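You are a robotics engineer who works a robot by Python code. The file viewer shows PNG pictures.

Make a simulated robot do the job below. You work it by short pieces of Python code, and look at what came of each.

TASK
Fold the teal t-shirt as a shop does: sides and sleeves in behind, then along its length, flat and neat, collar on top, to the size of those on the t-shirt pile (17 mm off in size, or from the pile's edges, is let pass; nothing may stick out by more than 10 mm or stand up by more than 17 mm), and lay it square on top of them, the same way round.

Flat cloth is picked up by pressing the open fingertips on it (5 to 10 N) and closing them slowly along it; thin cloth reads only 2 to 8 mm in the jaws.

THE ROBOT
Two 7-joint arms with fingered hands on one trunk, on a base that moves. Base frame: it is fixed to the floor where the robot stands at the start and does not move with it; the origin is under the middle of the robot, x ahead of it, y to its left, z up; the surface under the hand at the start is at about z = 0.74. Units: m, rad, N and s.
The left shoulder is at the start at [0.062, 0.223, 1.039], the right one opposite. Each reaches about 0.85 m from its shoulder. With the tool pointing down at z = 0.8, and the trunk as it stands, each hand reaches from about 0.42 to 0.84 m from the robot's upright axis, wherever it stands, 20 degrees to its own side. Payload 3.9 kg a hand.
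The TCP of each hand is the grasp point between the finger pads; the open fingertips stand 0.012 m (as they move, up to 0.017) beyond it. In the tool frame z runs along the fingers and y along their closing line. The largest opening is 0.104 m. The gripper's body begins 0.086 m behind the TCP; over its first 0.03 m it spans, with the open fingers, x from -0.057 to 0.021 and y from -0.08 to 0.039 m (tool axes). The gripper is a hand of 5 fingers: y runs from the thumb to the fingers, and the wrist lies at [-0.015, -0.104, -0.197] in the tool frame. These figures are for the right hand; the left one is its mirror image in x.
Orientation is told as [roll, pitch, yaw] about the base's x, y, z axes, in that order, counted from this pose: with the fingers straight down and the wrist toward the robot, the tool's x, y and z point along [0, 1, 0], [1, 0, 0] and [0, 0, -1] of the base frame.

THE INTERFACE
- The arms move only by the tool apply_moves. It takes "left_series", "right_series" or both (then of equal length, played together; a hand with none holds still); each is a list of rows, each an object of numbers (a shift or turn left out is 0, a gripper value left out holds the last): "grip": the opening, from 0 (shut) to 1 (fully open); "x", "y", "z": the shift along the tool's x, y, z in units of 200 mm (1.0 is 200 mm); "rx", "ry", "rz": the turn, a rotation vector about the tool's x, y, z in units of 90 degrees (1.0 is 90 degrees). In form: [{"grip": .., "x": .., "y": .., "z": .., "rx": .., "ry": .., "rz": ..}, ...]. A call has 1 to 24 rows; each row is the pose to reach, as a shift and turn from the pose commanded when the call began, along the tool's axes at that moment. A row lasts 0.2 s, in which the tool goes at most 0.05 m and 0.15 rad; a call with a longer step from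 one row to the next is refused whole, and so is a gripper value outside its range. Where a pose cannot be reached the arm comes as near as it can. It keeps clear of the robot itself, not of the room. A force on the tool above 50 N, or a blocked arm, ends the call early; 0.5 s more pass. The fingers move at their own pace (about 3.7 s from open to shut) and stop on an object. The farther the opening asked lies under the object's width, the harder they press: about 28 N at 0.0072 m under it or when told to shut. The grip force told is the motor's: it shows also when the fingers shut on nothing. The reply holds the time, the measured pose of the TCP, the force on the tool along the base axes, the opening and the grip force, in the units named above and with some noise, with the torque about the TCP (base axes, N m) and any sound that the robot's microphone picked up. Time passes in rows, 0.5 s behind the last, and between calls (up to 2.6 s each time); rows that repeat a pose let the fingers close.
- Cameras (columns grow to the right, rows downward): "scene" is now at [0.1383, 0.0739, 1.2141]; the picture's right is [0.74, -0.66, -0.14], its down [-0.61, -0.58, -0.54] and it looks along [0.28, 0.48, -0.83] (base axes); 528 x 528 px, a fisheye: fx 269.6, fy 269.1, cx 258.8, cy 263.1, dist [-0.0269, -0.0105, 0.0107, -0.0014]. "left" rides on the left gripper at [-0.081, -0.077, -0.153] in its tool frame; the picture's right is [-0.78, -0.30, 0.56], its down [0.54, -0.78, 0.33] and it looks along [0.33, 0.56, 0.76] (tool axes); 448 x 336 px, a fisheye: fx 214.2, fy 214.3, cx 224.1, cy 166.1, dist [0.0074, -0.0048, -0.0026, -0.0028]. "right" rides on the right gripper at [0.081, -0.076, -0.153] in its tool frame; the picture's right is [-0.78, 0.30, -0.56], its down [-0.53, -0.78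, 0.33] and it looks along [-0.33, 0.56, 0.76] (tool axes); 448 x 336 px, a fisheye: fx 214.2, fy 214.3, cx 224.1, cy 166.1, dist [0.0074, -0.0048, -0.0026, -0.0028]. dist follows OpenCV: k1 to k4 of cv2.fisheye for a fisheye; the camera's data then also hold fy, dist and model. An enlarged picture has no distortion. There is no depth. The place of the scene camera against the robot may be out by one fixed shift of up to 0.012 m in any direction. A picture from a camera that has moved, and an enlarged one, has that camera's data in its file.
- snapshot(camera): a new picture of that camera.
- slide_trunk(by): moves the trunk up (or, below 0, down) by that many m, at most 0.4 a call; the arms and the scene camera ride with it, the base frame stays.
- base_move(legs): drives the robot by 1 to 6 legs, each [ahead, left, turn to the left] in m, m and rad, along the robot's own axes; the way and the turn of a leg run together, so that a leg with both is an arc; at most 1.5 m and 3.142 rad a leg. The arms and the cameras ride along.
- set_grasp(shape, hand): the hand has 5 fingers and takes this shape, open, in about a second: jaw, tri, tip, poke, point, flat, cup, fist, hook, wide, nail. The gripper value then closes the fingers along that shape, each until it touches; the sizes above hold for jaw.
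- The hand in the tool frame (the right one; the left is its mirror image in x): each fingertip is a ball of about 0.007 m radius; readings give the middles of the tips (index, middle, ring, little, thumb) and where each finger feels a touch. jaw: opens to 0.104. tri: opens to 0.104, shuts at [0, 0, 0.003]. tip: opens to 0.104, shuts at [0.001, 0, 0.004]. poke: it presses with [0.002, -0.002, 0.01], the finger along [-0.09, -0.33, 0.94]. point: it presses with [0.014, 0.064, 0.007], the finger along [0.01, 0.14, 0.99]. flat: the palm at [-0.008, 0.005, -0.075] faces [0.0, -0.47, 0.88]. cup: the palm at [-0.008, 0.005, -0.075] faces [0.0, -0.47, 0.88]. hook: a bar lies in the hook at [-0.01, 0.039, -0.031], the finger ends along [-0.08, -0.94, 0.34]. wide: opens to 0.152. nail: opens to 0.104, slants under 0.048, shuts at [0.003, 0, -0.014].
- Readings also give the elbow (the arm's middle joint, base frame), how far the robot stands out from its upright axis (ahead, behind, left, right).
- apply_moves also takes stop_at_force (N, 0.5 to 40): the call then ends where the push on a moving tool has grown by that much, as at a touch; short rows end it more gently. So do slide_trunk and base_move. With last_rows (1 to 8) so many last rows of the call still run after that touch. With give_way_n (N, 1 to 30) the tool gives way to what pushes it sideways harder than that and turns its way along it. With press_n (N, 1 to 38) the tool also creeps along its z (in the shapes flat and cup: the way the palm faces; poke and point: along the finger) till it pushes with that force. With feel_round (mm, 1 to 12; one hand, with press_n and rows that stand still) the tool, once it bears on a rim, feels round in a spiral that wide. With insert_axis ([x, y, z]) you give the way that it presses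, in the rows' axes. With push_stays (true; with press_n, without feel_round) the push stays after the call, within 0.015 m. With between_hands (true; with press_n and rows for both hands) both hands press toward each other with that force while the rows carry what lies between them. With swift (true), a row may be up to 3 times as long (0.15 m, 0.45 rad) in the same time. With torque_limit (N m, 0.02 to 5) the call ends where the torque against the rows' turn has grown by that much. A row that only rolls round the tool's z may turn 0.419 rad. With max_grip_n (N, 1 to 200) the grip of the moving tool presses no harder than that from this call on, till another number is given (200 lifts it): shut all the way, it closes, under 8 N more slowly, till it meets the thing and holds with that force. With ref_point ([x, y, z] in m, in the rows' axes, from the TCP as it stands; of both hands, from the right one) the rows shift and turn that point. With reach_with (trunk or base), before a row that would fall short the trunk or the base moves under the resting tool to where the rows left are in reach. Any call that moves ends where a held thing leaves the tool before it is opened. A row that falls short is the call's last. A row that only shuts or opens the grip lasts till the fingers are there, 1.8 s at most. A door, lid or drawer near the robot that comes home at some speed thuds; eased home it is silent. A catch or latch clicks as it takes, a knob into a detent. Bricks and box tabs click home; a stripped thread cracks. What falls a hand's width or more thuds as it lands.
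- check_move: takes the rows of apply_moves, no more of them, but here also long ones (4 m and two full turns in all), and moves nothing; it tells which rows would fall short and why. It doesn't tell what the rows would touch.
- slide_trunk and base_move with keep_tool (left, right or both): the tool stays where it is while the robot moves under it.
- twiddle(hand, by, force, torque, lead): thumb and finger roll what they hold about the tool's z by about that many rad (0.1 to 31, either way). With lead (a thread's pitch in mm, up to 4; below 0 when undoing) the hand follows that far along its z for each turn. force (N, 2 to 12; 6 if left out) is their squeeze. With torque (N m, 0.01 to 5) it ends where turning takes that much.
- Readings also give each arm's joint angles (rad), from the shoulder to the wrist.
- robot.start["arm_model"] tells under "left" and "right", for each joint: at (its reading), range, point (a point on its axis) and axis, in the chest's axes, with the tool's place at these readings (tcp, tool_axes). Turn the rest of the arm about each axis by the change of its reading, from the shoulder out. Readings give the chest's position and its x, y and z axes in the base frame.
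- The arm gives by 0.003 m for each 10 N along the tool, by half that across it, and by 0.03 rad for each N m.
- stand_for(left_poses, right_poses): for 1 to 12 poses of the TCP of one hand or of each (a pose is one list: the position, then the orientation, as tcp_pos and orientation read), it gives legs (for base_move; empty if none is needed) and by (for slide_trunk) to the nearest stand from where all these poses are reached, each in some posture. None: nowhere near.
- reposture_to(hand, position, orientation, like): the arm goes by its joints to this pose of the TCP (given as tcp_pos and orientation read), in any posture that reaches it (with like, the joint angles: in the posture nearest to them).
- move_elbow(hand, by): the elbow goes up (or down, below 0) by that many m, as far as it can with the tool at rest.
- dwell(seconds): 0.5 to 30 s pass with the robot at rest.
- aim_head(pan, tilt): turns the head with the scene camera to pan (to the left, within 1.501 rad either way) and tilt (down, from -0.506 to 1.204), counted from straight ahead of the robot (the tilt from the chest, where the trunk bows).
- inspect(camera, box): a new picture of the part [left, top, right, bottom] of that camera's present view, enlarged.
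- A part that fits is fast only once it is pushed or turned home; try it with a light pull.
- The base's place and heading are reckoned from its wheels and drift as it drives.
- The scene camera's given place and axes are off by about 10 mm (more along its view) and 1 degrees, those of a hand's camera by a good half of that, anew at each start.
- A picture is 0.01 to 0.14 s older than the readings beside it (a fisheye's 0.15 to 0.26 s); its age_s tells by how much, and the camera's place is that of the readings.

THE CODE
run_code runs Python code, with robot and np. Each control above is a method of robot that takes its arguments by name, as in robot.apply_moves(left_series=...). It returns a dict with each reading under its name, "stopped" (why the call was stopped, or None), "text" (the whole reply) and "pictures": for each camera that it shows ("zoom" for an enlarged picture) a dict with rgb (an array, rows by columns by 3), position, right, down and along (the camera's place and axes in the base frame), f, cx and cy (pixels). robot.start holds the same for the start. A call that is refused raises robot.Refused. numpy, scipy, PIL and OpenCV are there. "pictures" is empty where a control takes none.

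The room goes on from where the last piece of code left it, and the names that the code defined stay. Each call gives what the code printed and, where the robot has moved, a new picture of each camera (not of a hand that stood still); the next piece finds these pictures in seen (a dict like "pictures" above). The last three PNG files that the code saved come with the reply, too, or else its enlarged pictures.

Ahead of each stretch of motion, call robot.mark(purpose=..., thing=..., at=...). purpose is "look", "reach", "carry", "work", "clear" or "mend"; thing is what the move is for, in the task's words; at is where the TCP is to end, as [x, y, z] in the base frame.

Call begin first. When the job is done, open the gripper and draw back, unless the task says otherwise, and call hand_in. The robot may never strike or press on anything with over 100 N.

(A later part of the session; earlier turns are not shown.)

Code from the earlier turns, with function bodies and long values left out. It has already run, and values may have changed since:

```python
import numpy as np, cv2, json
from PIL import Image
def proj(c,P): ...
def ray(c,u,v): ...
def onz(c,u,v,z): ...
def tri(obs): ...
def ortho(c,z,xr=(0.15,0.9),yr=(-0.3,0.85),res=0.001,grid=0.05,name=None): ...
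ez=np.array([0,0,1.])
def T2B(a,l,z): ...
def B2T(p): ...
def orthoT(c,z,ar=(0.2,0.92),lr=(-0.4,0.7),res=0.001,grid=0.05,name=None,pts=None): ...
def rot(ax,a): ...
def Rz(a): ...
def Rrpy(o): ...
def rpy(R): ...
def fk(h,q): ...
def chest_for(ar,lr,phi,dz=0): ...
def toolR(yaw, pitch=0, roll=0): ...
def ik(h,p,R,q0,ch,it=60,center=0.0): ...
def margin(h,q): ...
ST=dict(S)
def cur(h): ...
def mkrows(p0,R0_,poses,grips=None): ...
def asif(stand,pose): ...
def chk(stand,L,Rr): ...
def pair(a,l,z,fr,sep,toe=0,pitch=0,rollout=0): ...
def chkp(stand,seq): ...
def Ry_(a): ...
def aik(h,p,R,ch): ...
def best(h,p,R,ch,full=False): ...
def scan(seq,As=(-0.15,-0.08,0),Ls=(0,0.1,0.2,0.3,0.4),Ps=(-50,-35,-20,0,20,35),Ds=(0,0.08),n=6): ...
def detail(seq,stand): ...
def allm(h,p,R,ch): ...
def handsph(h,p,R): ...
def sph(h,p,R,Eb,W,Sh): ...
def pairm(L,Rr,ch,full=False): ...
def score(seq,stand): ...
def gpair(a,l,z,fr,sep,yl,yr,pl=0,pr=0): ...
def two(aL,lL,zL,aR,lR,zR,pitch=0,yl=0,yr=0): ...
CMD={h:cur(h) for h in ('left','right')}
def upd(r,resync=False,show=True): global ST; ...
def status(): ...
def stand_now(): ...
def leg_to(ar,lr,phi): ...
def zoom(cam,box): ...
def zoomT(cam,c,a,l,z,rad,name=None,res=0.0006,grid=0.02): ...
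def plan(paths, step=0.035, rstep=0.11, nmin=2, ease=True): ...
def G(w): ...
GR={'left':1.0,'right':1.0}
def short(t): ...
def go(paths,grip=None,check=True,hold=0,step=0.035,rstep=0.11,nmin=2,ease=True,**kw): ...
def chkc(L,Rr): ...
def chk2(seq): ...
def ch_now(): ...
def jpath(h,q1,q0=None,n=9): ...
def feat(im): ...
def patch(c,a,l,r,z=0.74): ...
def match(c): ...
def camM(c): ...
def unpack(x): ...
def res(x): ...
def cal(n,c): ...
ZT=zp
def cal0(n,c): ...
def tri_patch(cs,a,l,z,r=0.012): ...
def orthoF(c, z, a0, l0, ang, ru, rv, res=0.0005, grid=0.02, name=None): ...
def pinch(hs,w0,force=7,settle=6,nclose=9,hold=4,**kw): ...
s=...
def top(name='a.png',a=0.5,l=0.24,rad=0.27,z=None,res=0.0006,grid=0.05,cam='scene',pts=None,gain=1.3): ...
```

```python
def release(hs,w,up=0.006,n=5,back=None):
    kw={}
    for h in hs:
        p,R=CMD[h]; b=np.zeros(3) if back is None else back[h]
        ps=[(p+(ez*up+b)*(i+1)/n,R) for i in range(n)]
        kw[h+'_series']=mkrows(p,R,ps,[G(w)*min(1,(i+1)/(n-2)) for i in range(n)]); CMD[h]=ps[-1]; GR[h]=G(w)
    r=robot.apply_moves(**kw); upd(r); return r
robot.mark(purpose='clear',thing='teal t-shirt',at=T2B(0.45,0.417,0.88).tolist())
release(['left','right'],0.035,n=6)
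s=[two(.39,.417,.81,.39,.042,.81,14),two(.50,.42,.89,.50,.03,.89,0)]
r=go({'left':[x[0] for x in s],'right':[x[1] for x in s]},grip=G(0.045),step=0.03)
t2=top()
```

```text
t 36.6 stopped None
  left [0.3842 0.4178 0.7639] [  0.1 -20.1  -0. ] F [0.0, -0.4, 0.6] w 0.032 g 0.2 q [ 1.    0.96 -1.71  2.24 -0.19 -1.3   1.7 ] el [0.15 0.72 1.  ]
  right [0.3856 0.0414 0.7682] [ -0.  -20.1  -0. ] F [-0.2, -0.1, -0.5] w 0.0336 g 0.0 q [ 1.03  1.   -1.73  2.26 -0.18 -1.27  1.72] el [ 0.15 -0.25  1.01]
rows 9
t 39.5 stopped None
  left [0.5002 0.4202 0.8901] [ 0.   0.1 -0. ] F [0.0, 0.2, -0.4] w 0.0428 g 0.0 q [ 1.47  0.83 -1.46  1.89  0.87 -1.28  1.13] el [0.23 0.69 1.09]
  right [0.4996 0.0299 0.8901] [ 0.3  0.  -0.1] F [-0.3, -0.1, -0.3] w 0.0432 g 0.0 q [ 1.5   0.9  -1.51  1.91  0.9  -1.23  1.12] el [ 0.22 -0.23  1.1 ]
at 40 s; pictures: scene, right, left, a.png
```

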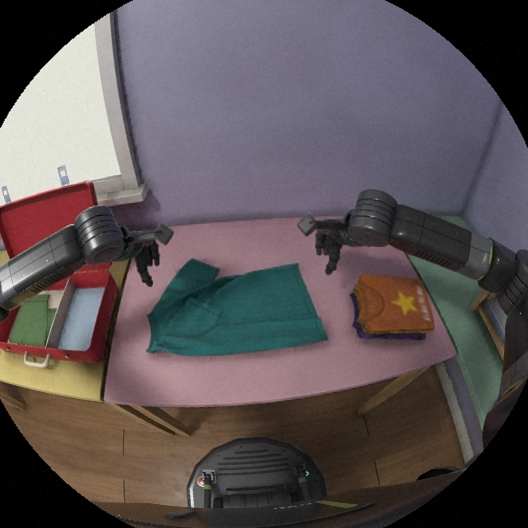

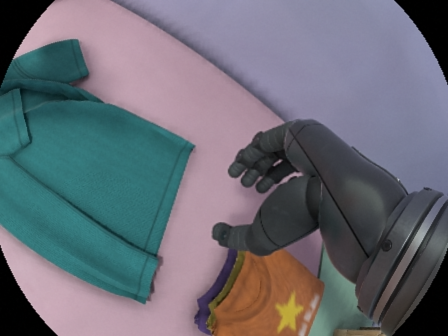

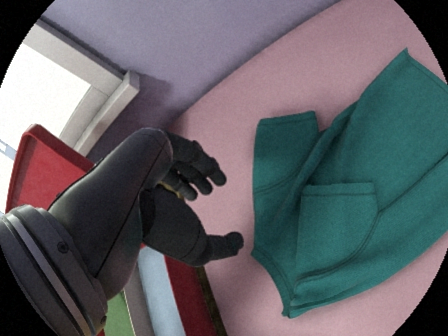

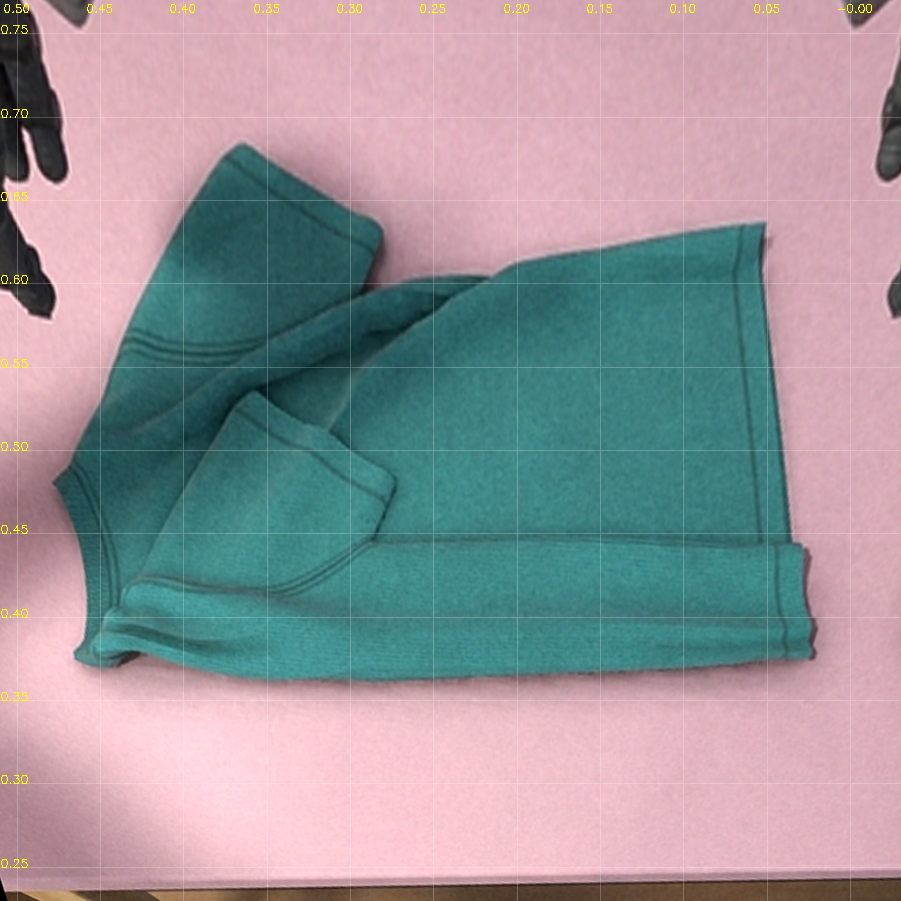

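```python
P6=seen
def zc(cam,a,l,z,rad,gain=1.4):
    c=robot.snapshot(camera=cam)['pictures'][cam]; zz=cal(cam,zoomT(cam,c,a,l,z,rad)); zz['rgb']=np.clip(zz['rgb']*gain,0,255).astype(np.uint8); return zz
u1=zc('left',0.41,0.42,0.75,0.06,1.7); u2=zc('scene',0.41,0.42,0.75,0.07)
Image.fromarray(np.hstack([cv2.resize(u1['rgb'],(640,640)),cv2.resize(u2['rgb'],(640,640))])).save('a.png')
u3=zc('left',0.55,0.33,0.75,0.11,1.7); u4=zc('right',0.55,0.30,0.75,0.13)
Image.fromarray(np.hstack([cv2.resize(u3['rgb'],(640,640)),cv2.resize(u4['rgb'],(640,640))])).save('b.png')
u5=zc('right',0.5,0.05,0.75,0.14)
Image.fromarray(np.hstack([orthoT(u1,0.748,ar=(0.33,0.52),lr=(0.33,0.51),res=0.0003,grid=0.02),orthoT(u2,0.748,ar=(0.33,0.52),lr=(0.33,0.51),res=0.0003,grid=0.02)])).save('c.png')
```

```text
at 40 s; pictures: a.png, b.png, c.png
```

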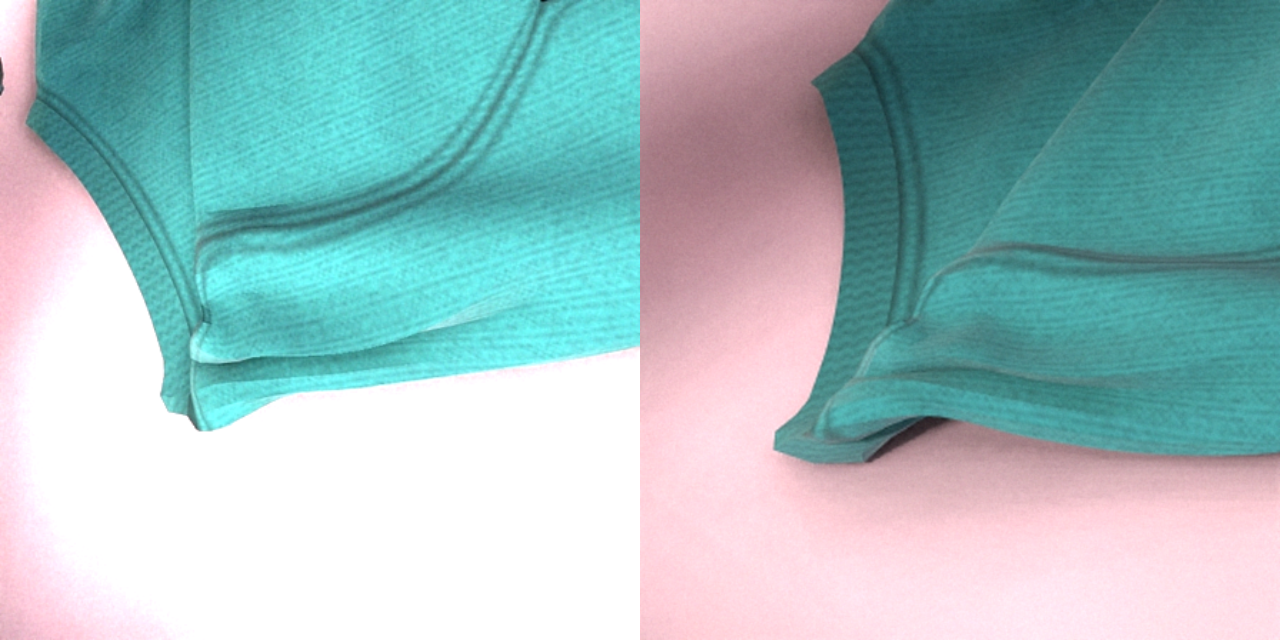

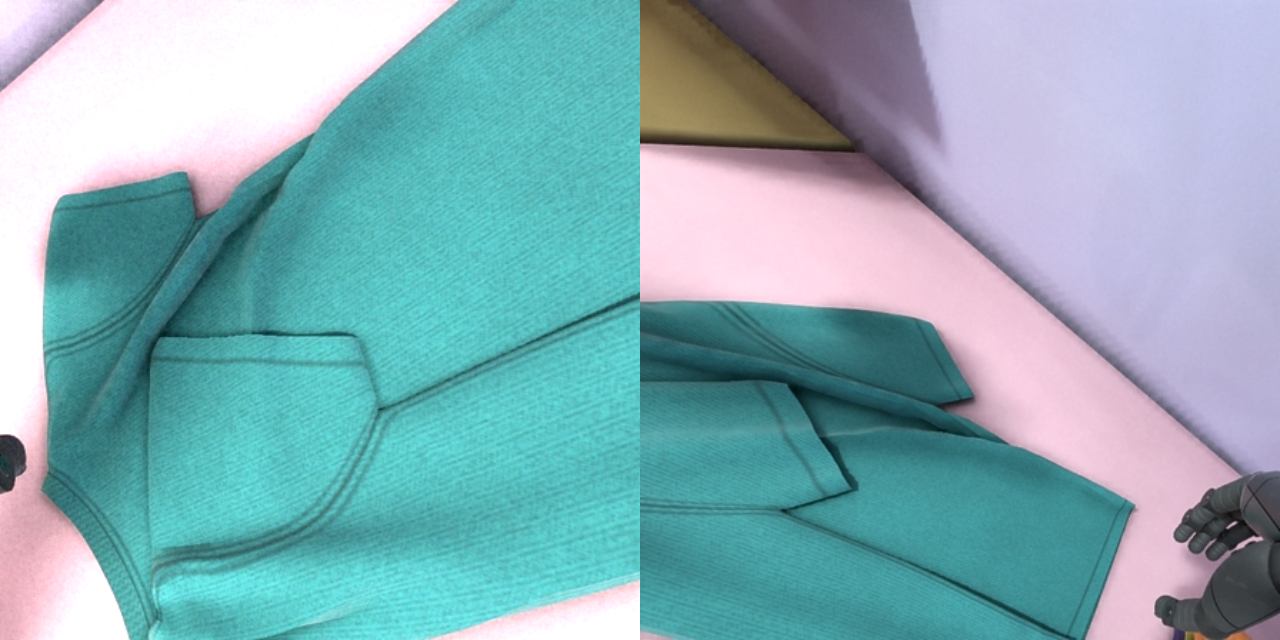

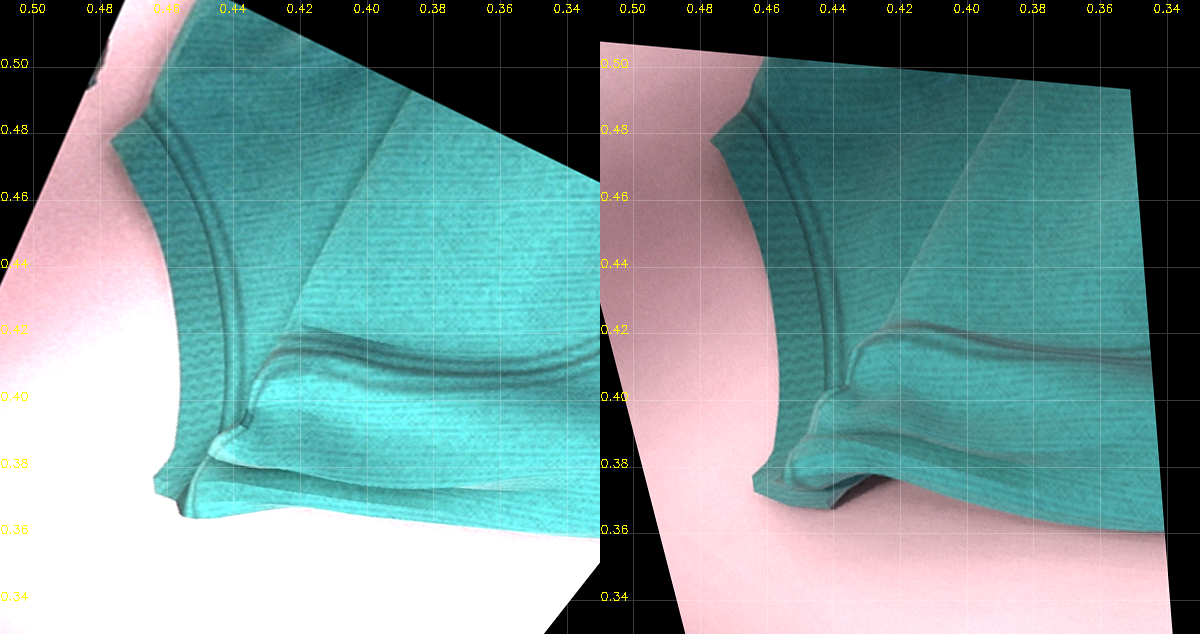

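```python
Lp=lambda a,l,z,y=0,p=0:(T2B(a,l,z),toolR(y,p))
for y in (20,35,50):
    seq=[(Lp(.62,.37,.82),Lp(.43,.25,.85,y*0.7)),(Lp(.655,.36,.755),Lp(.412,.405,.76,y)),(Lp(.71,.36,.77,0,20),Lp(.412,.405,.757,y))]
    print(y,chk2(seq)); 
    for s in seq[1:]: print(pairm(*s,ch_now(),True))
```

```text
20 every row is in reach
(np.float64(0.32739420820731496), array([ 1.24,  0.27, -1.32,  0.88,  0.75, -0.91,  0.77]), array([ 1.15, -0.07, -1.56,  1.43,  0.46, -1.32,  1.25]), array([0.29, 0.52, 1.  ]), array([0.28, 0.05, 0.97]), np.float64(0.01))
(np.float64(0.32684153403753996), array([ 1.27,  0.26, -1.54,  0.84,  0.37, -0.61,  1.23]), array([ 1.15, -0.07, -1.56,  1.43,  0.46, -1.31,  1.25]), array([0.3 , 0.52, 1.01]), array([0.28, 0.05, 0.97]), np.float64(0.009))
35 every row is in reach
(np.float64(0.3906106344956873), array([ 1.18,  0.25, -1.18,  0.88,  0.66, -0.95,  0.71]), array([ 1.18, -0.01, -1.56,  1.46,  0.57, -1.14,  1.  ]), array([0.29, 0.52, 0.99]), array([0.29, 0.03, 0.98]), np.float64(0.016))
(np.float64(0.38990109736122364), array([ 1.22,  0.26, -1.4 ,  0.84,  0.32, -0.63,  1.13]), array([ 1.17, -0.01, -1.57,  1.45,  0.56, -1.14,  1.  ]), array([0.29, 0.52, 1.  ]), array([0.29, 0.03, 0.98]), np.float64(0.016))
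50 every row is in reach
(np.float64(0.432780505314804), array([ 1.11,  0.21, -0.97,  0.88,  0.52, -1.  ,  0.61]), array([ 1.21,  0.03, -1.57,  1.44,  0.74, -0.97,  0.69]), array([0.28, 0.51, 0.97]), array([0.29, 0.02, 0.99]), np.float64(0.018))
(np.float64(0.4318529762498114), array([ 1.11,  0.22, -1.11,  0.84,  0.22, -0.66,  0.94]), array([ 1.2 ,  0.03, -1.57,  1.43,  0.73, -0.97,  0.69]), array([0.28, 0.51, 0.97]), array([0.29, 0.02, 0.98]), np.float64(0.015))
at 40 s; pictures: scene
```

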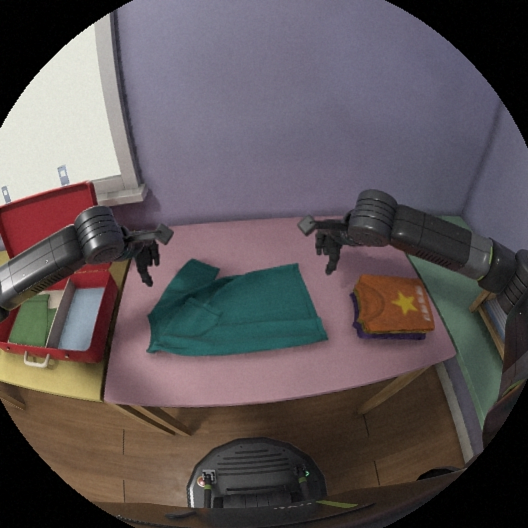

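```python
def clear_now():
    Cp,CR=ch_now(); o=[]
    for h in('left','right'):
        p,R,pts,_=fk(h,ST[h+'_joint angles']); o.append(sph(h,Cp+CR@p,CR@R,(Cp+CR@pts[3])[None],Cp+CR@pts[5],Cp+CR@pts[1]))
    return (np.linalg.norm(o[0][0][0][:,None]-o[1][0][0][None],axis=-1)-o[0][1][:,None]-o[1][1][None]).min()
def clear_rng(L,Rr,ch=None,mm=0.7):
    ch=ch or ch_now(); A=allm('left',*L,ch); B=allm('right',*Rr,ch)
    if A is None or B is None: return None
    ka=A[0]>=mm*A[0].max(); kb=B[0]>=mm*B[0].max()
    pa,ra=sph('left',*L,A[2][ka],*A[3:]); pb,rb=sph('right',*Rr,B[2][kb],*B[3:])
    D=(np.linalg.norm(pa[:,None,:,None]-pb[None,:,None,:],axis=-1)-ra[:,None]-rb[None,:]).min((2,3))
    return 'm %.2f %.2f clear %.3f..%.3f'%(A[0].max(),B[0].max(),D.min(),D.max())
for yl in(0,-25):
  for y in (35,50,70,85):
    print(yl,y,clear_rng(Lp(.655,.36,.755,yl),Lp(.412,.405,.76,y)),clear_rng(Lp(.71,.36,.77,yl,20),Lp(.412,.405,.757,y)))
```

```text
0 35 m 0.64 0.39 clear -0.041..0.061 m 0.57 0.39 clear -0.061..0.042
0 50 m 0.64 0.43 clear -0.023..0.062 m 0.57 0.43 clear -0.043..0.038
0 70 m 0.64 0.45 clear 0.002..0.051 m 0.57 0.45 clear -0.016..0.033
0 85 m 0.64 0.42 clear 0.003..0.036 m 0.57 0.42 clear -0.015..0.022
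-25 35 m 0.48 0.39 clear -0.042..0.083 m 0.34 0.39 clear -0.041..0.069
-25 50 m 0.48 0.43 clear -0.030..0.080 m 0.34 0.43 clear -0.038..0.068
-25 70 m 0.48 0.45 clear -0.001..0.072 m 0.34 0.45 clear -0.014..0.062
-25 85 m 0.48 0.42 clear 0.007..0.054 m 0.34 0.42 clear -0.002..0.058
at 40 s; pictures: none, as the robot has not moved
```

```python
robot.mark(purpose='reach',thing='teal t-shirt, far sleeve and near shoulder',at=T2B(0.655,0.357,0.763).tolist())
r=go({'left':[Lp(.62,.375,.83,-18),Lp(.655,.357,.765,-25)],'right':[Lp(.45,.2,.87,42),Lp(.415,.345,.80,70)]},grip={'left':G(0.045),'right':G(0.006)},step=0.035,rstep=0.13)
print(clear_now())
u=zc('left',0.65,0.35,0.745,0.07,1.2); p,R=cur('left'); tips=B2T(p+np.array(ST['left_fingertips'])@R.T)
orthoT(u,0.745,ar=(0.58,0.72),lr=(0.27,0.42),res=0.0003,grid=0.02,name='a.png',pts=tips);
```

```text
rows 13
t 43.4 stopped None
  left [0.6551 0.3578 0.7643] [ -0.1   0.2 -24.8] F [0.3, 0.0, -0.2] w 0.0428 g 0.0 q [ 1.32  0.31 -1.44  0.82  1.26 -0.73  0.1 ] el [0.3  0.54 1.03]
  right [0.4143 0.3451 0.8011] [-0.2 -0.3 70. ] F [0.0, -0.2, 0.0] w 0.0056 g 0.1 q [ 1.39  0.25 -1.64  1.58  1.19 -0.8   0.2 ] el [ 0.31 -0.05  1.04]
0.05250629491056098
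at 43 s; pictures: scene, right, left, a.png
```

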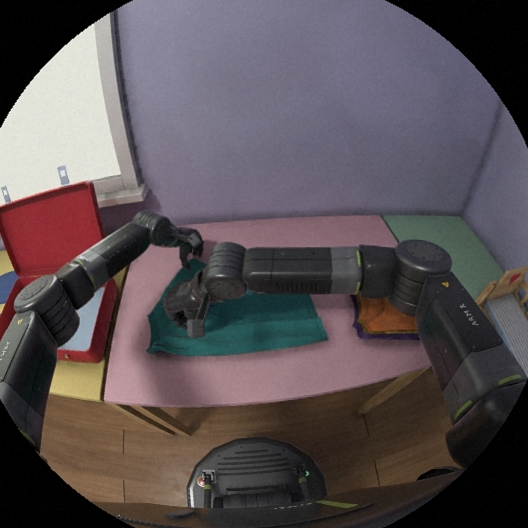

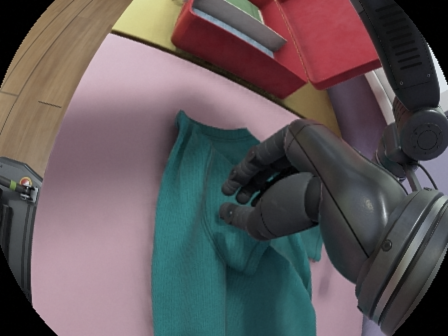

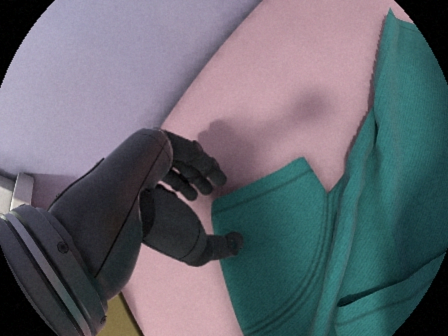

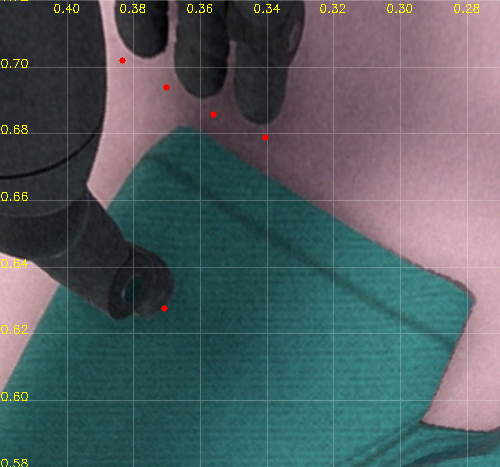

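```python
r=go({'left':[Lp(.637,.358,.760,-25)],'right':[Lp(.412,.403,.768,70)]},step=0.02,nmin=3)
print(clear_now())
r=pinch(['left'],0.045,settle=5,nclose=8,hold=3)
robot.mark(purpose='mend',thing='teal t-shirt, first fold at the shoulder',at=T2B(0.412,0.403,0.756).tolist())
r=robot.apply_moves(right_series=[{}]*9,press_n=2.0,push_stays=True); upd(r); CMD['right']=(cur('right')[0],CMD['right'][1]); print(r['text'][:900])
```

```text
rows 6
t 45.1 stopped None
  left [0.6367 0.3587 0.7596] [ -0.2   0.1 -24.8] F [0.1, 0.3, -0.1] w 0.0428 g 0.0 q [ 1.33  0.38 -1.5   0.96  1.22 -0.72  0.23] el [0.29 0.56 1.03]
  right [0.4117 0.403  0.7682] [ 0.  -0.1 70. ] F [0.2, -0.1, 0.0] w 0.0056 g 0.0 q [ 1.34  0.07 -1.67  1.39  1.15 -0.76  0.21] el [0.31 0.01 1.02]
0.05463855815758643
clock: 49.1
left_tcp_pos: [0.4704, 0.5583, 0.7515]
left_orientation: [-0.005, -0.004, -0.075]
left_ft_force: [-1.2, -1.2, 7.9]
left_mean force: [0.3, 0.13, 5.6]
left_torque: [-0.09, -0.05, -0.06]
left_gripper_width: 0.0084
left_gripper_force: 27.6
left_shape: jaw
left_fingertips: [[-0.0027, 0.0127, 0.0033], [0.0106, 0.0094, 0.0017], [0.0276, 0.0074, 0.0003], [0.0427, 0.0102, -0.0122], [0.0012, -0.0005, -0.0011]]
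left_joint angles: [1.307, 0.365, -1.496, 0.929, 1.218, -0.698, 0.206]
left_elbow: [0.075, 0.624, 1.023]
right_tcp_pos: [0.2424, 0.5221, 0.7688]
right_orientation: [-0.002, -0.004, 1.583]
right_ft_force: [0.1, -0.3, 0.2]
right_mean force: [0.06, -0.22, -0.04]
right_torque: [0.03, 0.0, 0.02]
right_gripper_width: 0.0056
right_gripper_force: 0.0
right_shape: jaw
right_fingertips: [[0.0059, 0.0095, 0.0044], [-0.0115, 0.0096, 0.0041], [-0.0268, 0.0106, 0.0012], [-0.0427, 0.0122, -0.0113], [-0.0001, -0.0108, 0.0032]]
right_joint angles: [1.339, 0.066, -1.672, 1.388, 1.152, -0.759, 0.209]
right_elbow: [0.285, 0.12, 1.024]
left joints allow a turn about the tool's z of: [0.524, -1.222]
trunk travel left (down, up): [-0.245, 0.146]
robot x, y, heading: [-0.1184, 0.2085, 0.364]
stands out: [0.73, 0.4, 0.39, 0.29]
chest position: [-0.1226, 0.2052, 1.1289]
chest axes: [[0.9309, 0.3563, -0.0801], [-0.3575, 0.9339, -0.0007], [0.0746, 0.0293, 0.9968]]
head pan, tilt: [-0.099, 0.723]
t 49.1 stopped None
  left [0.6374 0.356  0.7515] [ -0.3  -0.2 -25. ] F [-1.2, -1.2, 7.9] w 0.0084 g 27.6 q [ 1.31  0.36 -1.5   0.93  1.22 -0.7   0.21] el [0.29 0.56 1.02]
  right [0.4113 0.4027 0.7688] [-0.1 -0.2 70. ] F [0.1, -0.3, 0.2] w 0.0056 g 0.0 q [ 1.34  0.07 -1.67  1.39  1.15 -0.76  0.21] el [0.31 0.01 1.02]
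t 51.5 stopped None
  left [0.6388 0.3579 0.7522] [ -0.2  -0.4 -24.8] F [0.1, 1.7, 8.5] w 0.0044 g 28.0 q [ 1.31  0.37 -1.5   0.93  1.22 -0.7   0.21] el [0.29 0.56 1.02]
  right [0.4107 0.4029 0.7617] [-0.1 -0.2 70. ] F [0.0, -0.3, -0.2] w 0.0056 g 0.1 q [ 1.32  0.06 -1.68  1.38  1.14 -0.75  0.21] el [0.31 0.01 1.02]
clock: 51.5
left_tcp_pos: [0.471, 0.5606, 0.7522]
left_orientation: [-0.003, -0.007, -0.072]
left_ft_force: [0.1, 1.7, 8.5]
left_mean force: [-0.1, 1.34, 8.17]
left_torque: [-0.06, -0.09, 0.01]
left_gripper_width: 0.0044
left_gripper_force: 28.0
left_shape: jaw
left_fingertips: [[-0.0051, 0.012, 0.0044], [0.011, 0.0106, 0.0029], [0.0276, 0.0059, 0.0], [0.0414, 0.0082, -0.0131], [0.0001, 0.0009, -0.0011]]
left_joint angles: [1.309, 0.367, -1.496, 0.927, 1.216, -0.698, 0.208]
left_elbow: [0.075, 0.624, 1.023]
right_tcp_pos: [0.2418, 0.5221, 0.7617]
right_orientation: [-0.002, -0.004, 1.583]
right_ft_force: [0.0, -0.3, -0.2]
right_mean force: [-0.05, -0.14, 0.11]
right_still pressing with: 2
right_torque: [0.06, -0.01, 0.01]
right_gripper_width: 0.0056
right_gripper_force: 0.1
right_shape: jaw
right_fingertips: [[0.0059, 0.0095, 0.0044], [-0.0115, 0.0096, 0.0041], [-0.0268, 0.0106, 0.0012],
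at 51 s; pictures: scene, right, left
```

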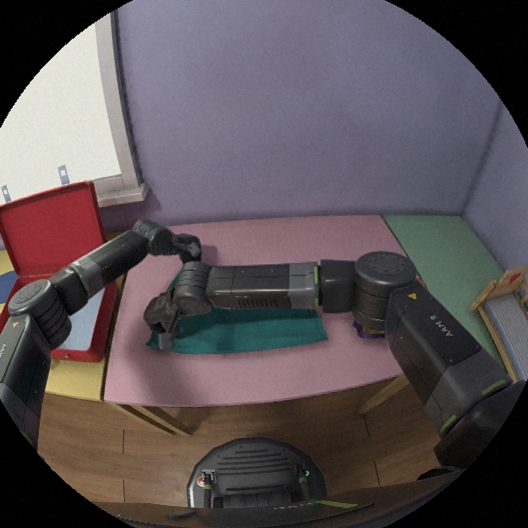

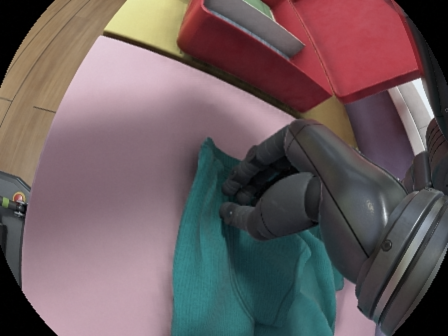

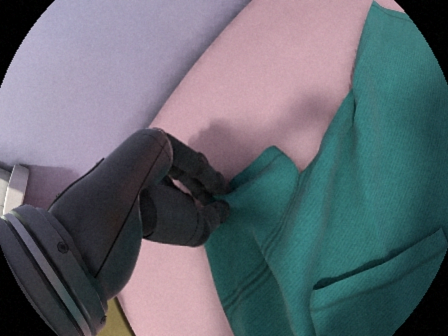

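```python
r=upd(robot.dwell(seconds=1.5)); CMD['right']=(cur('right')[0],CMD['right'][1])
def duo(name,specs,ar,lr,res=0.0004,grid=0.02,z=0.747):
    ims=[]
    for cam,g in specs:
        a=(ar[0]+ar[1])/2; l=(lr[0]+lr[1])/2; rad=max(ar[1]-ar[0],lr[1]-lr[0])/2
        ims.append(orthoT(zc(cam,a,l,z,rad,g),z,ar=ar,lr=lr,res=res,grid=grid))
    Image.fromarray(np.hstack(ims)).save(name)
duo('a.png',[('right',1.3),('left',1.3)],(0.32,0.68),(0.2,0.52),0.0005)
```

```text
t 53.0 stopped None
  left [0.6388 0.3579 0.7522] [ -0.2  -0.4 -24.8] F [0.2, 1.7, 8.5] w 0.0044 g 27.8 q [ 1.31  0.37 -1.5   0.93  1.22 -0.7   0.21] el [0.29 0.56 1.02]
  right [0.4113 0.4024 0.7587] [-0.1 -0.2 70. ] F [-0.5, -0.4, -0.5] w 0.0056 g 0.1 q [ 1.32  0.06 -1.68  1.37  1.14 -0.74  0.2 ] el [0.31 0.01 1.02]
at 53 s; pictures: scene, right, a.png
```

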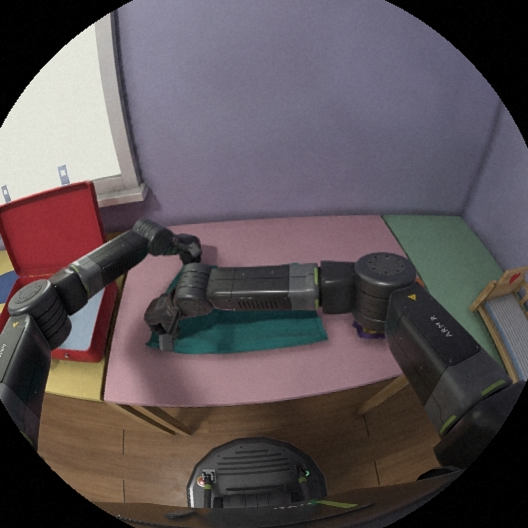

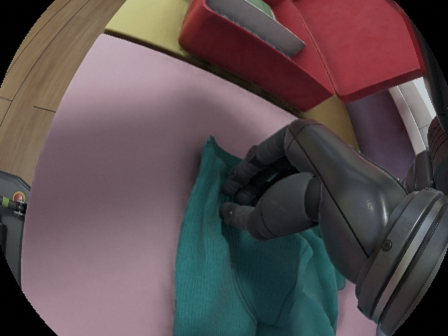

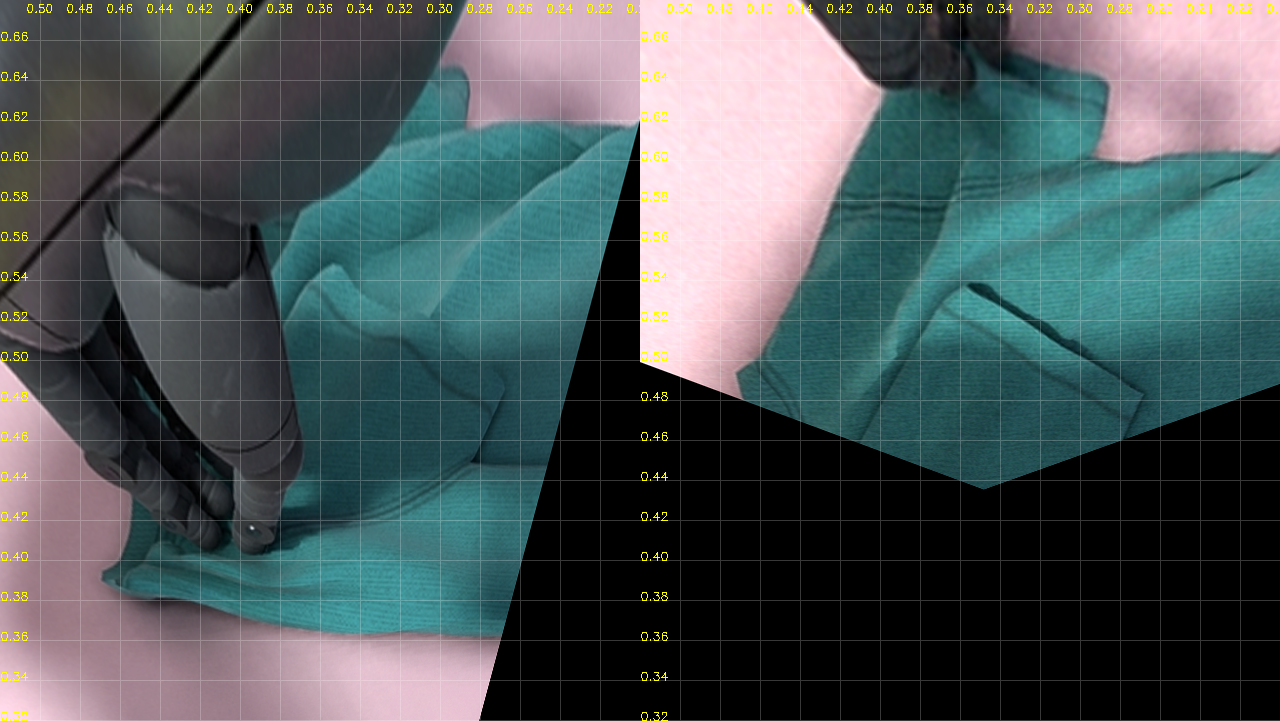

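```python
r=upd(robot.dwell(seconds=2.0)); CMD['right']=(cur('right')[0],CMD['right'][1])
robot.mark(purpose='mend',thing='teal t-shirt, first fold at the shoulder',at=T2B(0.668,0.36,0.762).tolist())
r=go({'left':[Lp(.645,.358,.759,-25,2),Lp(.668,.36,.762,-25,8)]},step=0.006)
duo('a.png',[('right',1.3),('left',1.3)],(0.32,0.68),(0.2,0.52),0.0005)
```

```text
t 55.0 stopped None
  left [0.6387 0.358  0.7522] [ -0.2  -0.4 -24.8] F [0.7, 1.5, 8.4] w 0.0044 g 27.8 q [ 1.31  0.37 -1.5   0.92  1.22 -0.7   0.21] el [0.29 0.56 1.02]
  right [0.4112 0.403  0.7565] [-0.  -0.2 70. ] F [-0.5, -0.3, 2.5] w 0.0048 g 0.1 q [ 1.32  0.06 -1.68  1.37  1.14 -0.74  0.2 ] el [0.31 0.01 1.02]
rows 8
t 57.0 stopped None
  left [0.6677 0.3625 0.7573] [  0.   -7.9 -25. ] F [-1.1, -0.6, -0.1] w 0.0044 g 28.2 q [ 1.28  0.36 -1.45  0.86  1.22 -0.56  0.13] el [0.29 0.56 1.01]
  right [0.4116 0.4027 0.7555] [-0.1 -0.2 70. ] F [0.2, 0.1, 1.9] w 0.0044 g 1.9 q [ 1.31  0.06 -1.68  1.37  1.13 -0.74  0.2 ] el [0.31 0.01 1.02]
at 57 s; pictures: scene, right, left, a.png
```

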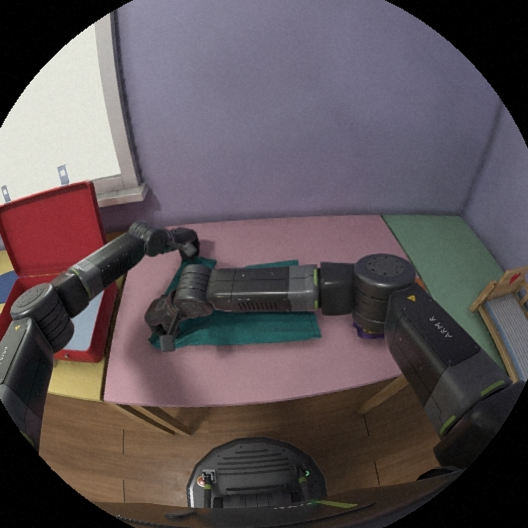

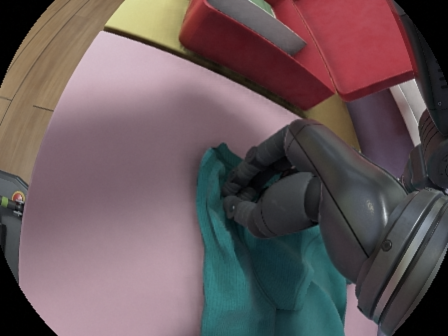

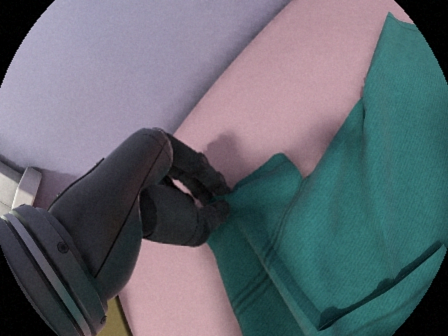

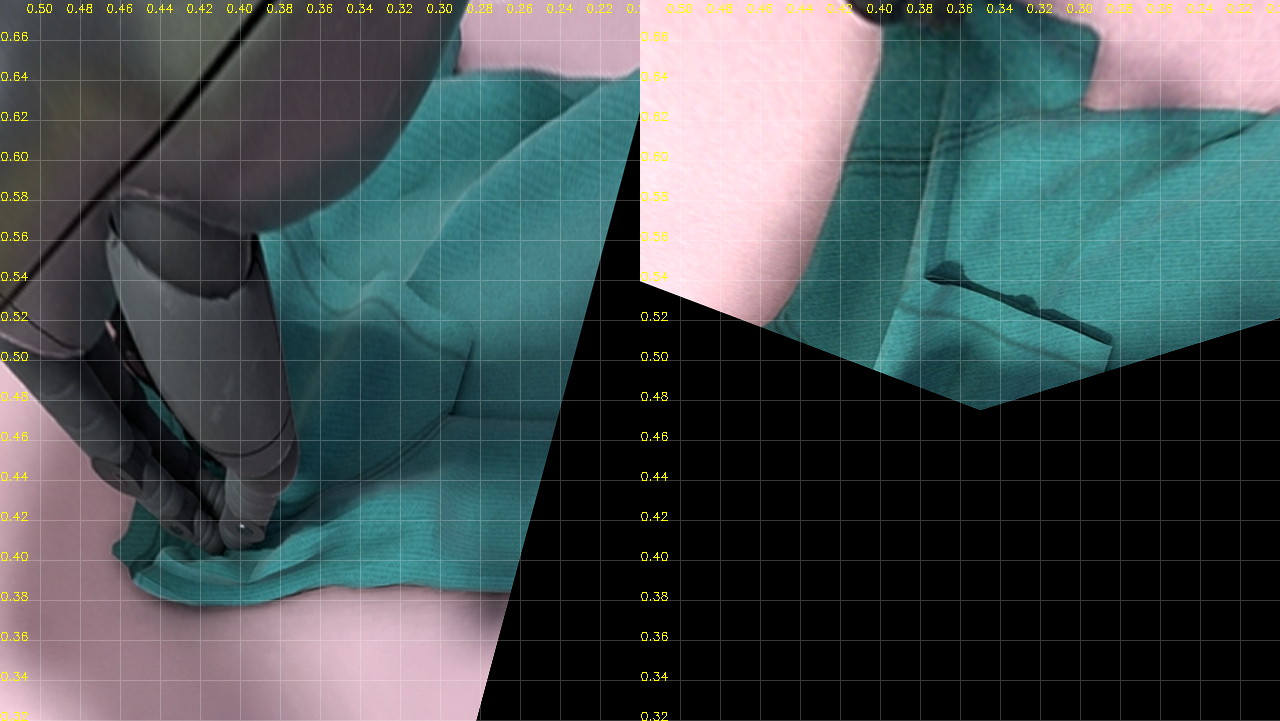

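```python
r=go({'left':[Lp(.680,.36,.762,-25,11)]},step=0.005)
CMD['right']=(cur('right')[0],CMD['right'][1])
robot.mark(purpose='reach',thing='teal t-shirt, far hem corner',at=T2B(0.61,0.06,0.82).tolist())
r=go({'right':[Lp(.412,.398,.80,68),Lp(.46,.22,.86,38),Lp(.60,.05,.83,0)]},grip=G(0.045),step=0.038,rstep=0.13)
t3=top(a=0.52,l=0.25)
```

```text
rows 5
t 58.5 stopped None
  left [0.6792 0.3606 0.7621] [  0.1 -10.9 -25.1] F [-2.6, -0.7, -0.2] w 0.0044 g 28.2 q [ 1.27  0.35 -1.43  0.83  1.22 -0.5   0.1 ] el [0.29 0.55 1.01]
  right [0.4121 0.4024 0.7557] [-0.1 -0.2 70. ] F [1.4, 0.1, 2.6] w 0.0036 g 0.4 q [ 1.31  0.06 -1.68  1.37  1.14 -0.74  0.2 ] el [0.31 0.01 1.02]
rows 15
t 62.6 stopped None
  left [0.6802 0.3596 0.762 ] [  0.2 -10.9 -25.1] F [0.1, -0.3, -0.1] w 0.0044 g 27.9 q [ 1.27  0.34 -1.43  0.82  1.23 -0.5   0.09] el [0.29 0.55 1.01]
  right [0.6    0.051  0.8286] [0.1 0.  0.4] F [-0.1, -0.2, 0.1] w 0.0448 g 0.1 q [ 1.41  0.63 -1.51  1.41  0.88 -1.03  0.95] el [ 0.27 -0.16  1.06]
at 63 s; pictures: scene, right, left, a.png
```

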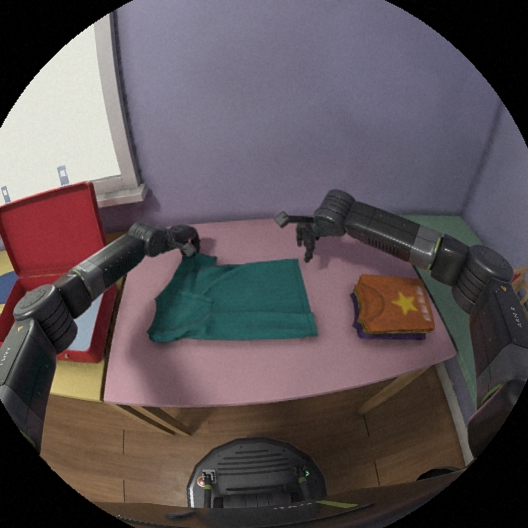

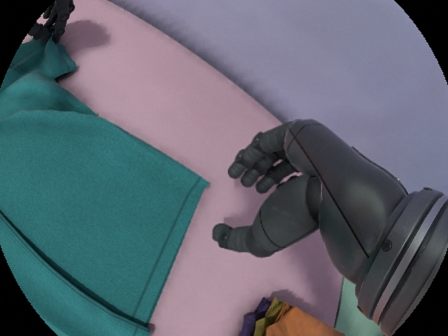

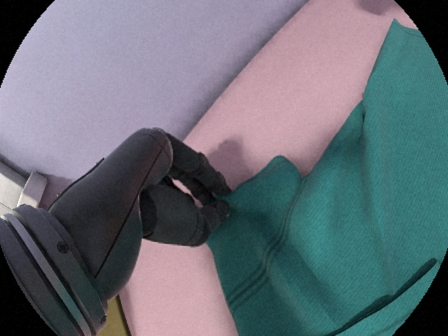

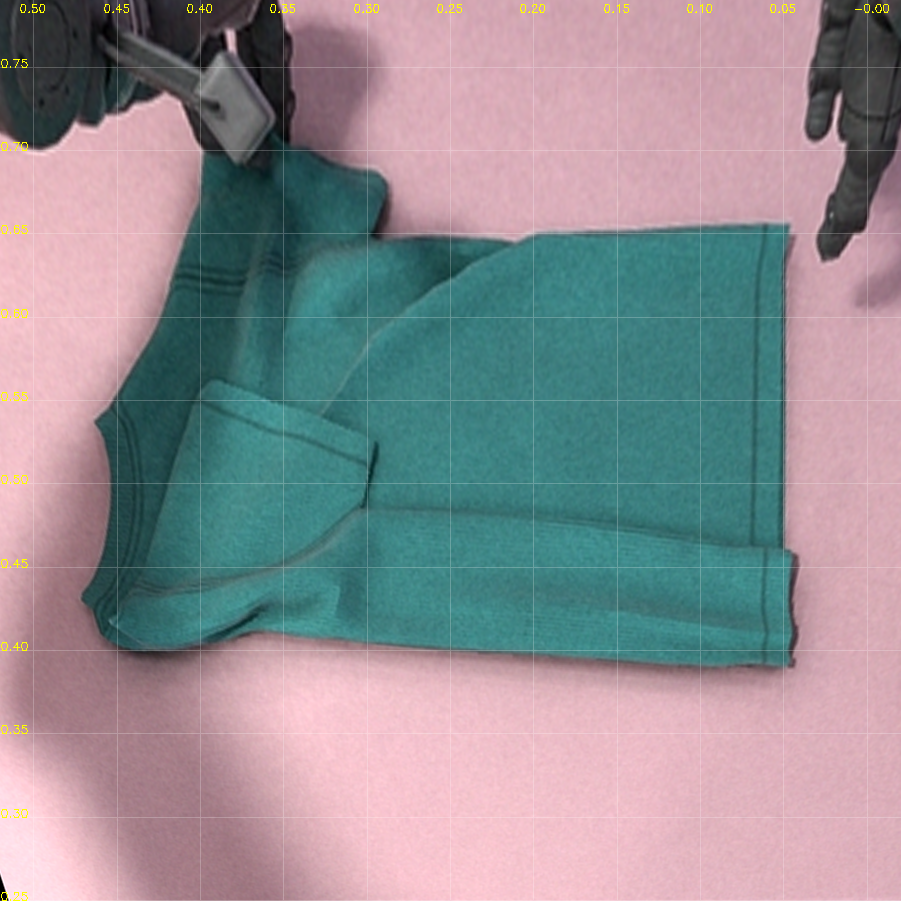

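```python
u=zc('right',0.62,0.08,0.745,0.07,1.2)
orthoT(u,0.745,ar=(0.56,0.69),lr=(0.01,0.15),res=0.0003,grid=0.02,name='b.png')
robot.mark(purpose='reach',thing='teal t-shirt, far hem corner',at=T2B(0.624,0.068,0.755).tolist())
r=go({'right':[Lp(.620,.066,.785,0),Lp(.624,.068,.759,0)]},grip=G(0.038),step=0.022)
r=pinch(['right'],0.038,settle=5,nclose=8,hold=4)
t4=top(a=0.52,l=0.25)
```

```text
rows 6
t 64.2 stopped None
  left [0.6803 0.3595 0.7621] [  0.1 -10.9 -25.1] F [0.2, -0.3, 0.1] w 0.0044 g 28.6 q [ 1.27  0.34 -1.43  0.82  1.23 -0.5   0.09] el [0.29 0.55 1.01]
  right [0.6232 0.0689 0.7576] [0.1 0.  0.3] F [-0.2, 0.0, -0.1] w 0.0384 g 0.0 q [ 1.31  0.48 -1.54  1.17  0.82 -0.89  0.94] el [ 0.28 -0.12  1.03]
clock: 68.8
left_tcp_pos: [0.5086, 0.5769, 0.7622]
left_orientation: [0.002, -0.192, -0.077]
left_ft_force: [0.4, -0.2, -0.3]
left_mean force: [0.31, -0.21, -0.19]
left_torque: [0.02, 0.03, 0.01]
left_gripper_width: 0.0044
left_gripper_force: 28.3
left_shape: jaw
left_fingertips: [[-0.0051, 0.012, 0.0044], [0.011, 0.0106, 0.0029], [0.0276, 0.0059, 0.0], [0.0414, 0.0082, -0.0131], [0.0001, 0.0009, -0.0011]]
left_joint angles: [1.269, 0.34, -1.431, 0.817, 1.232, -0.497, 0.086]
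left_elbow: [0.076, 0.616, 1.014]
right_tcp_pos: [0.5588, 0.2882, 0.7511]
right_orientation: [0.009, -0.005, 0.363]
right_ft_force: [-2.1, 1.4, 6.9]
right_mean force: [-0.47, -0.17, 5.86]
right_torque: [0.14, -0.06, 0.08]
right_gripper_width: 0.0088
right_gripper_force: 27.9
right_shape: jaw
right_fingertips: [[0.0011, 0.0103, 0.0025], [-0.0107, 0.0112, 0.003], [-0.0269, 0.0074, 0.0014], [-0.0434, 0.009, -0.0119], [-0.0026, -0.0044, -0.0002]]
right_touch: [[0.004, 0.0119, 0.0109], -, -, -, -]
right_joint angles: [1.299, 0.471, -1.534, 1.141, 0.808, -0.869, 0.948]
right_elbow: [0.304, -0.011, 1.025]
right joints allow a turn about the tool's z of: [1.222, -1.047]
trunk travel left (down, up): [-0.245, 0.146]
robot x, y, heading: [-0.1184, 0.2085, 0.366]
stands out: [0.77, 0.4, 0.38, 0.42]
chest position: [-0.1223, 0.205, 1.1302]
chest axes: [[0.9309, 0.3566, -0.0793], [-0.3578, 0.9338, -0.0004], [0.0739, 0.0287, 0.9969]]
head pan, tilt: [-0.099, 0.723]
t 68.8 stopped None
  left [0.6797 0.3599 0.7622] [  0.1 -11.  -25.1] F [0.4, -0.2, -0.3] w 0.0044 g 28.3 q [ 1.27  0.34 -1.43  0.82  1.23 -0.5   0.09] el [0.29 0.55 1.01]
  right [0.6246 0.0721 0.7511] [ 0.5 -0.3  0.1] F [-2.1, 1.4, 6.9] w 0.0088 g 27.9 q [ 1.3   0.47 -1.53  1.14  0.81 -0.87  0.95] el [ 0.28 -0.12  1.02]
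at 69 s; pictures: scene, right, b.png, a.png
```

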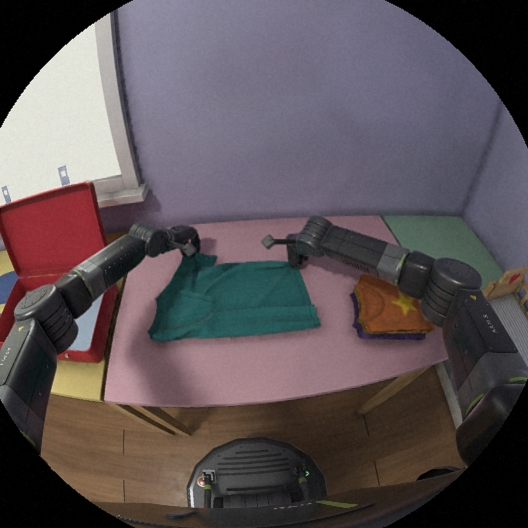

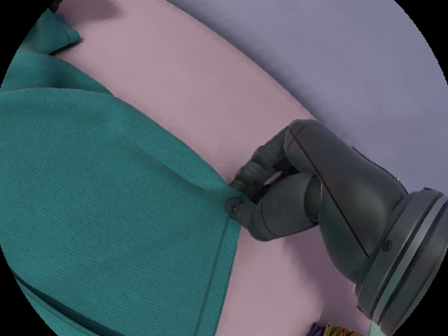

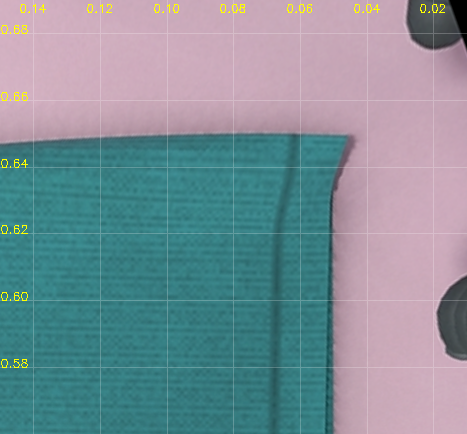

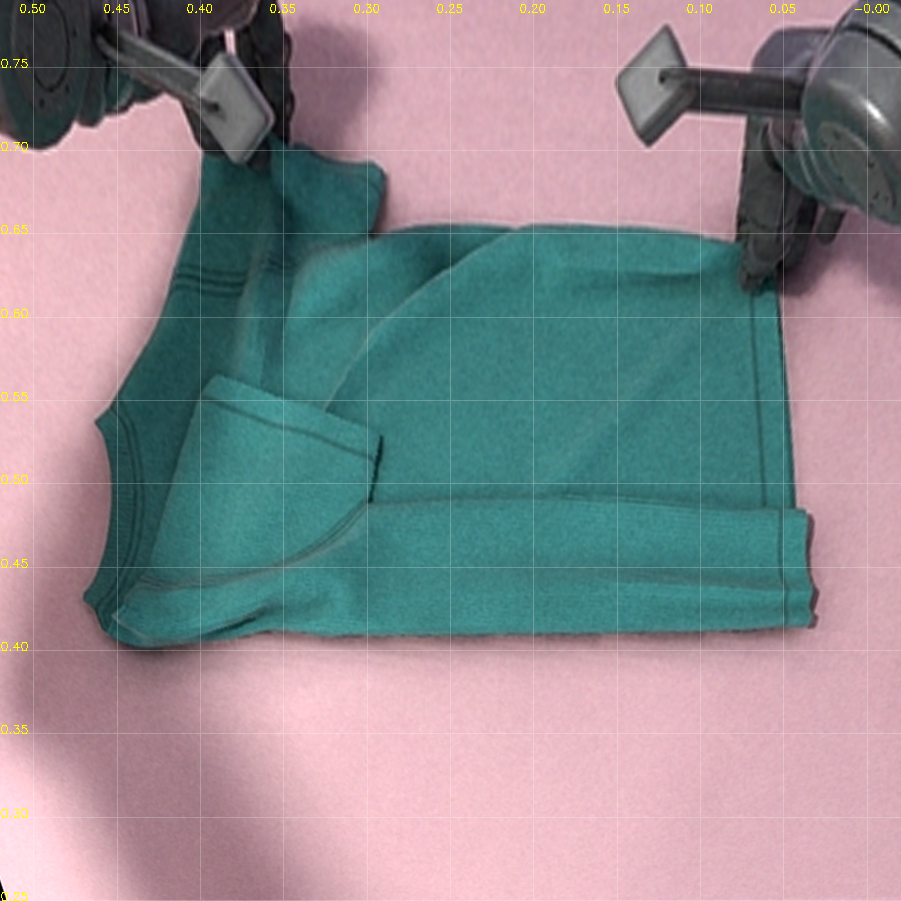

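```python
robot.mark(purpose='work',thing='teal t-shirt: fold the second side and sleeve in',at=T2B(0.487,0.356,0.772).tolist())
r=go({'left':[Lp(.675,.359,.785,-20,12),Lp(.660,.358,.81,-14,14)],'right':[Lp(.624,.062,.765,0,4),Lp(.618,.047,.777,0,10)]},step=0.008,rstep=0.04)
t4=top(a=0.52,l=0.25)
```

```text
rows 9
t 71.2 stopped None
  left [0.6597 0.3573 0.8103] [  0.1 -14.1 -13.9] F [0.4, -0.7, 0.0] w 0.004 g 27.6 q [ 1.29  0.47 -1.42  1.19  0.69 -0.69  0.79] el [0.28 0.59 1.02]
  right [0.6173 0.0443 0.7727] [  0.3 -10.1   0.1] F [0.0, 0.1, -0.3] w 0.0052 g 27.8 q [ 1.26  0.63 -1.51  1.38  0.54 -0.84  1.14] el [ 0.25 -0.16  1.02]
at 71 s; pictures: scene, right, left, a.png
```

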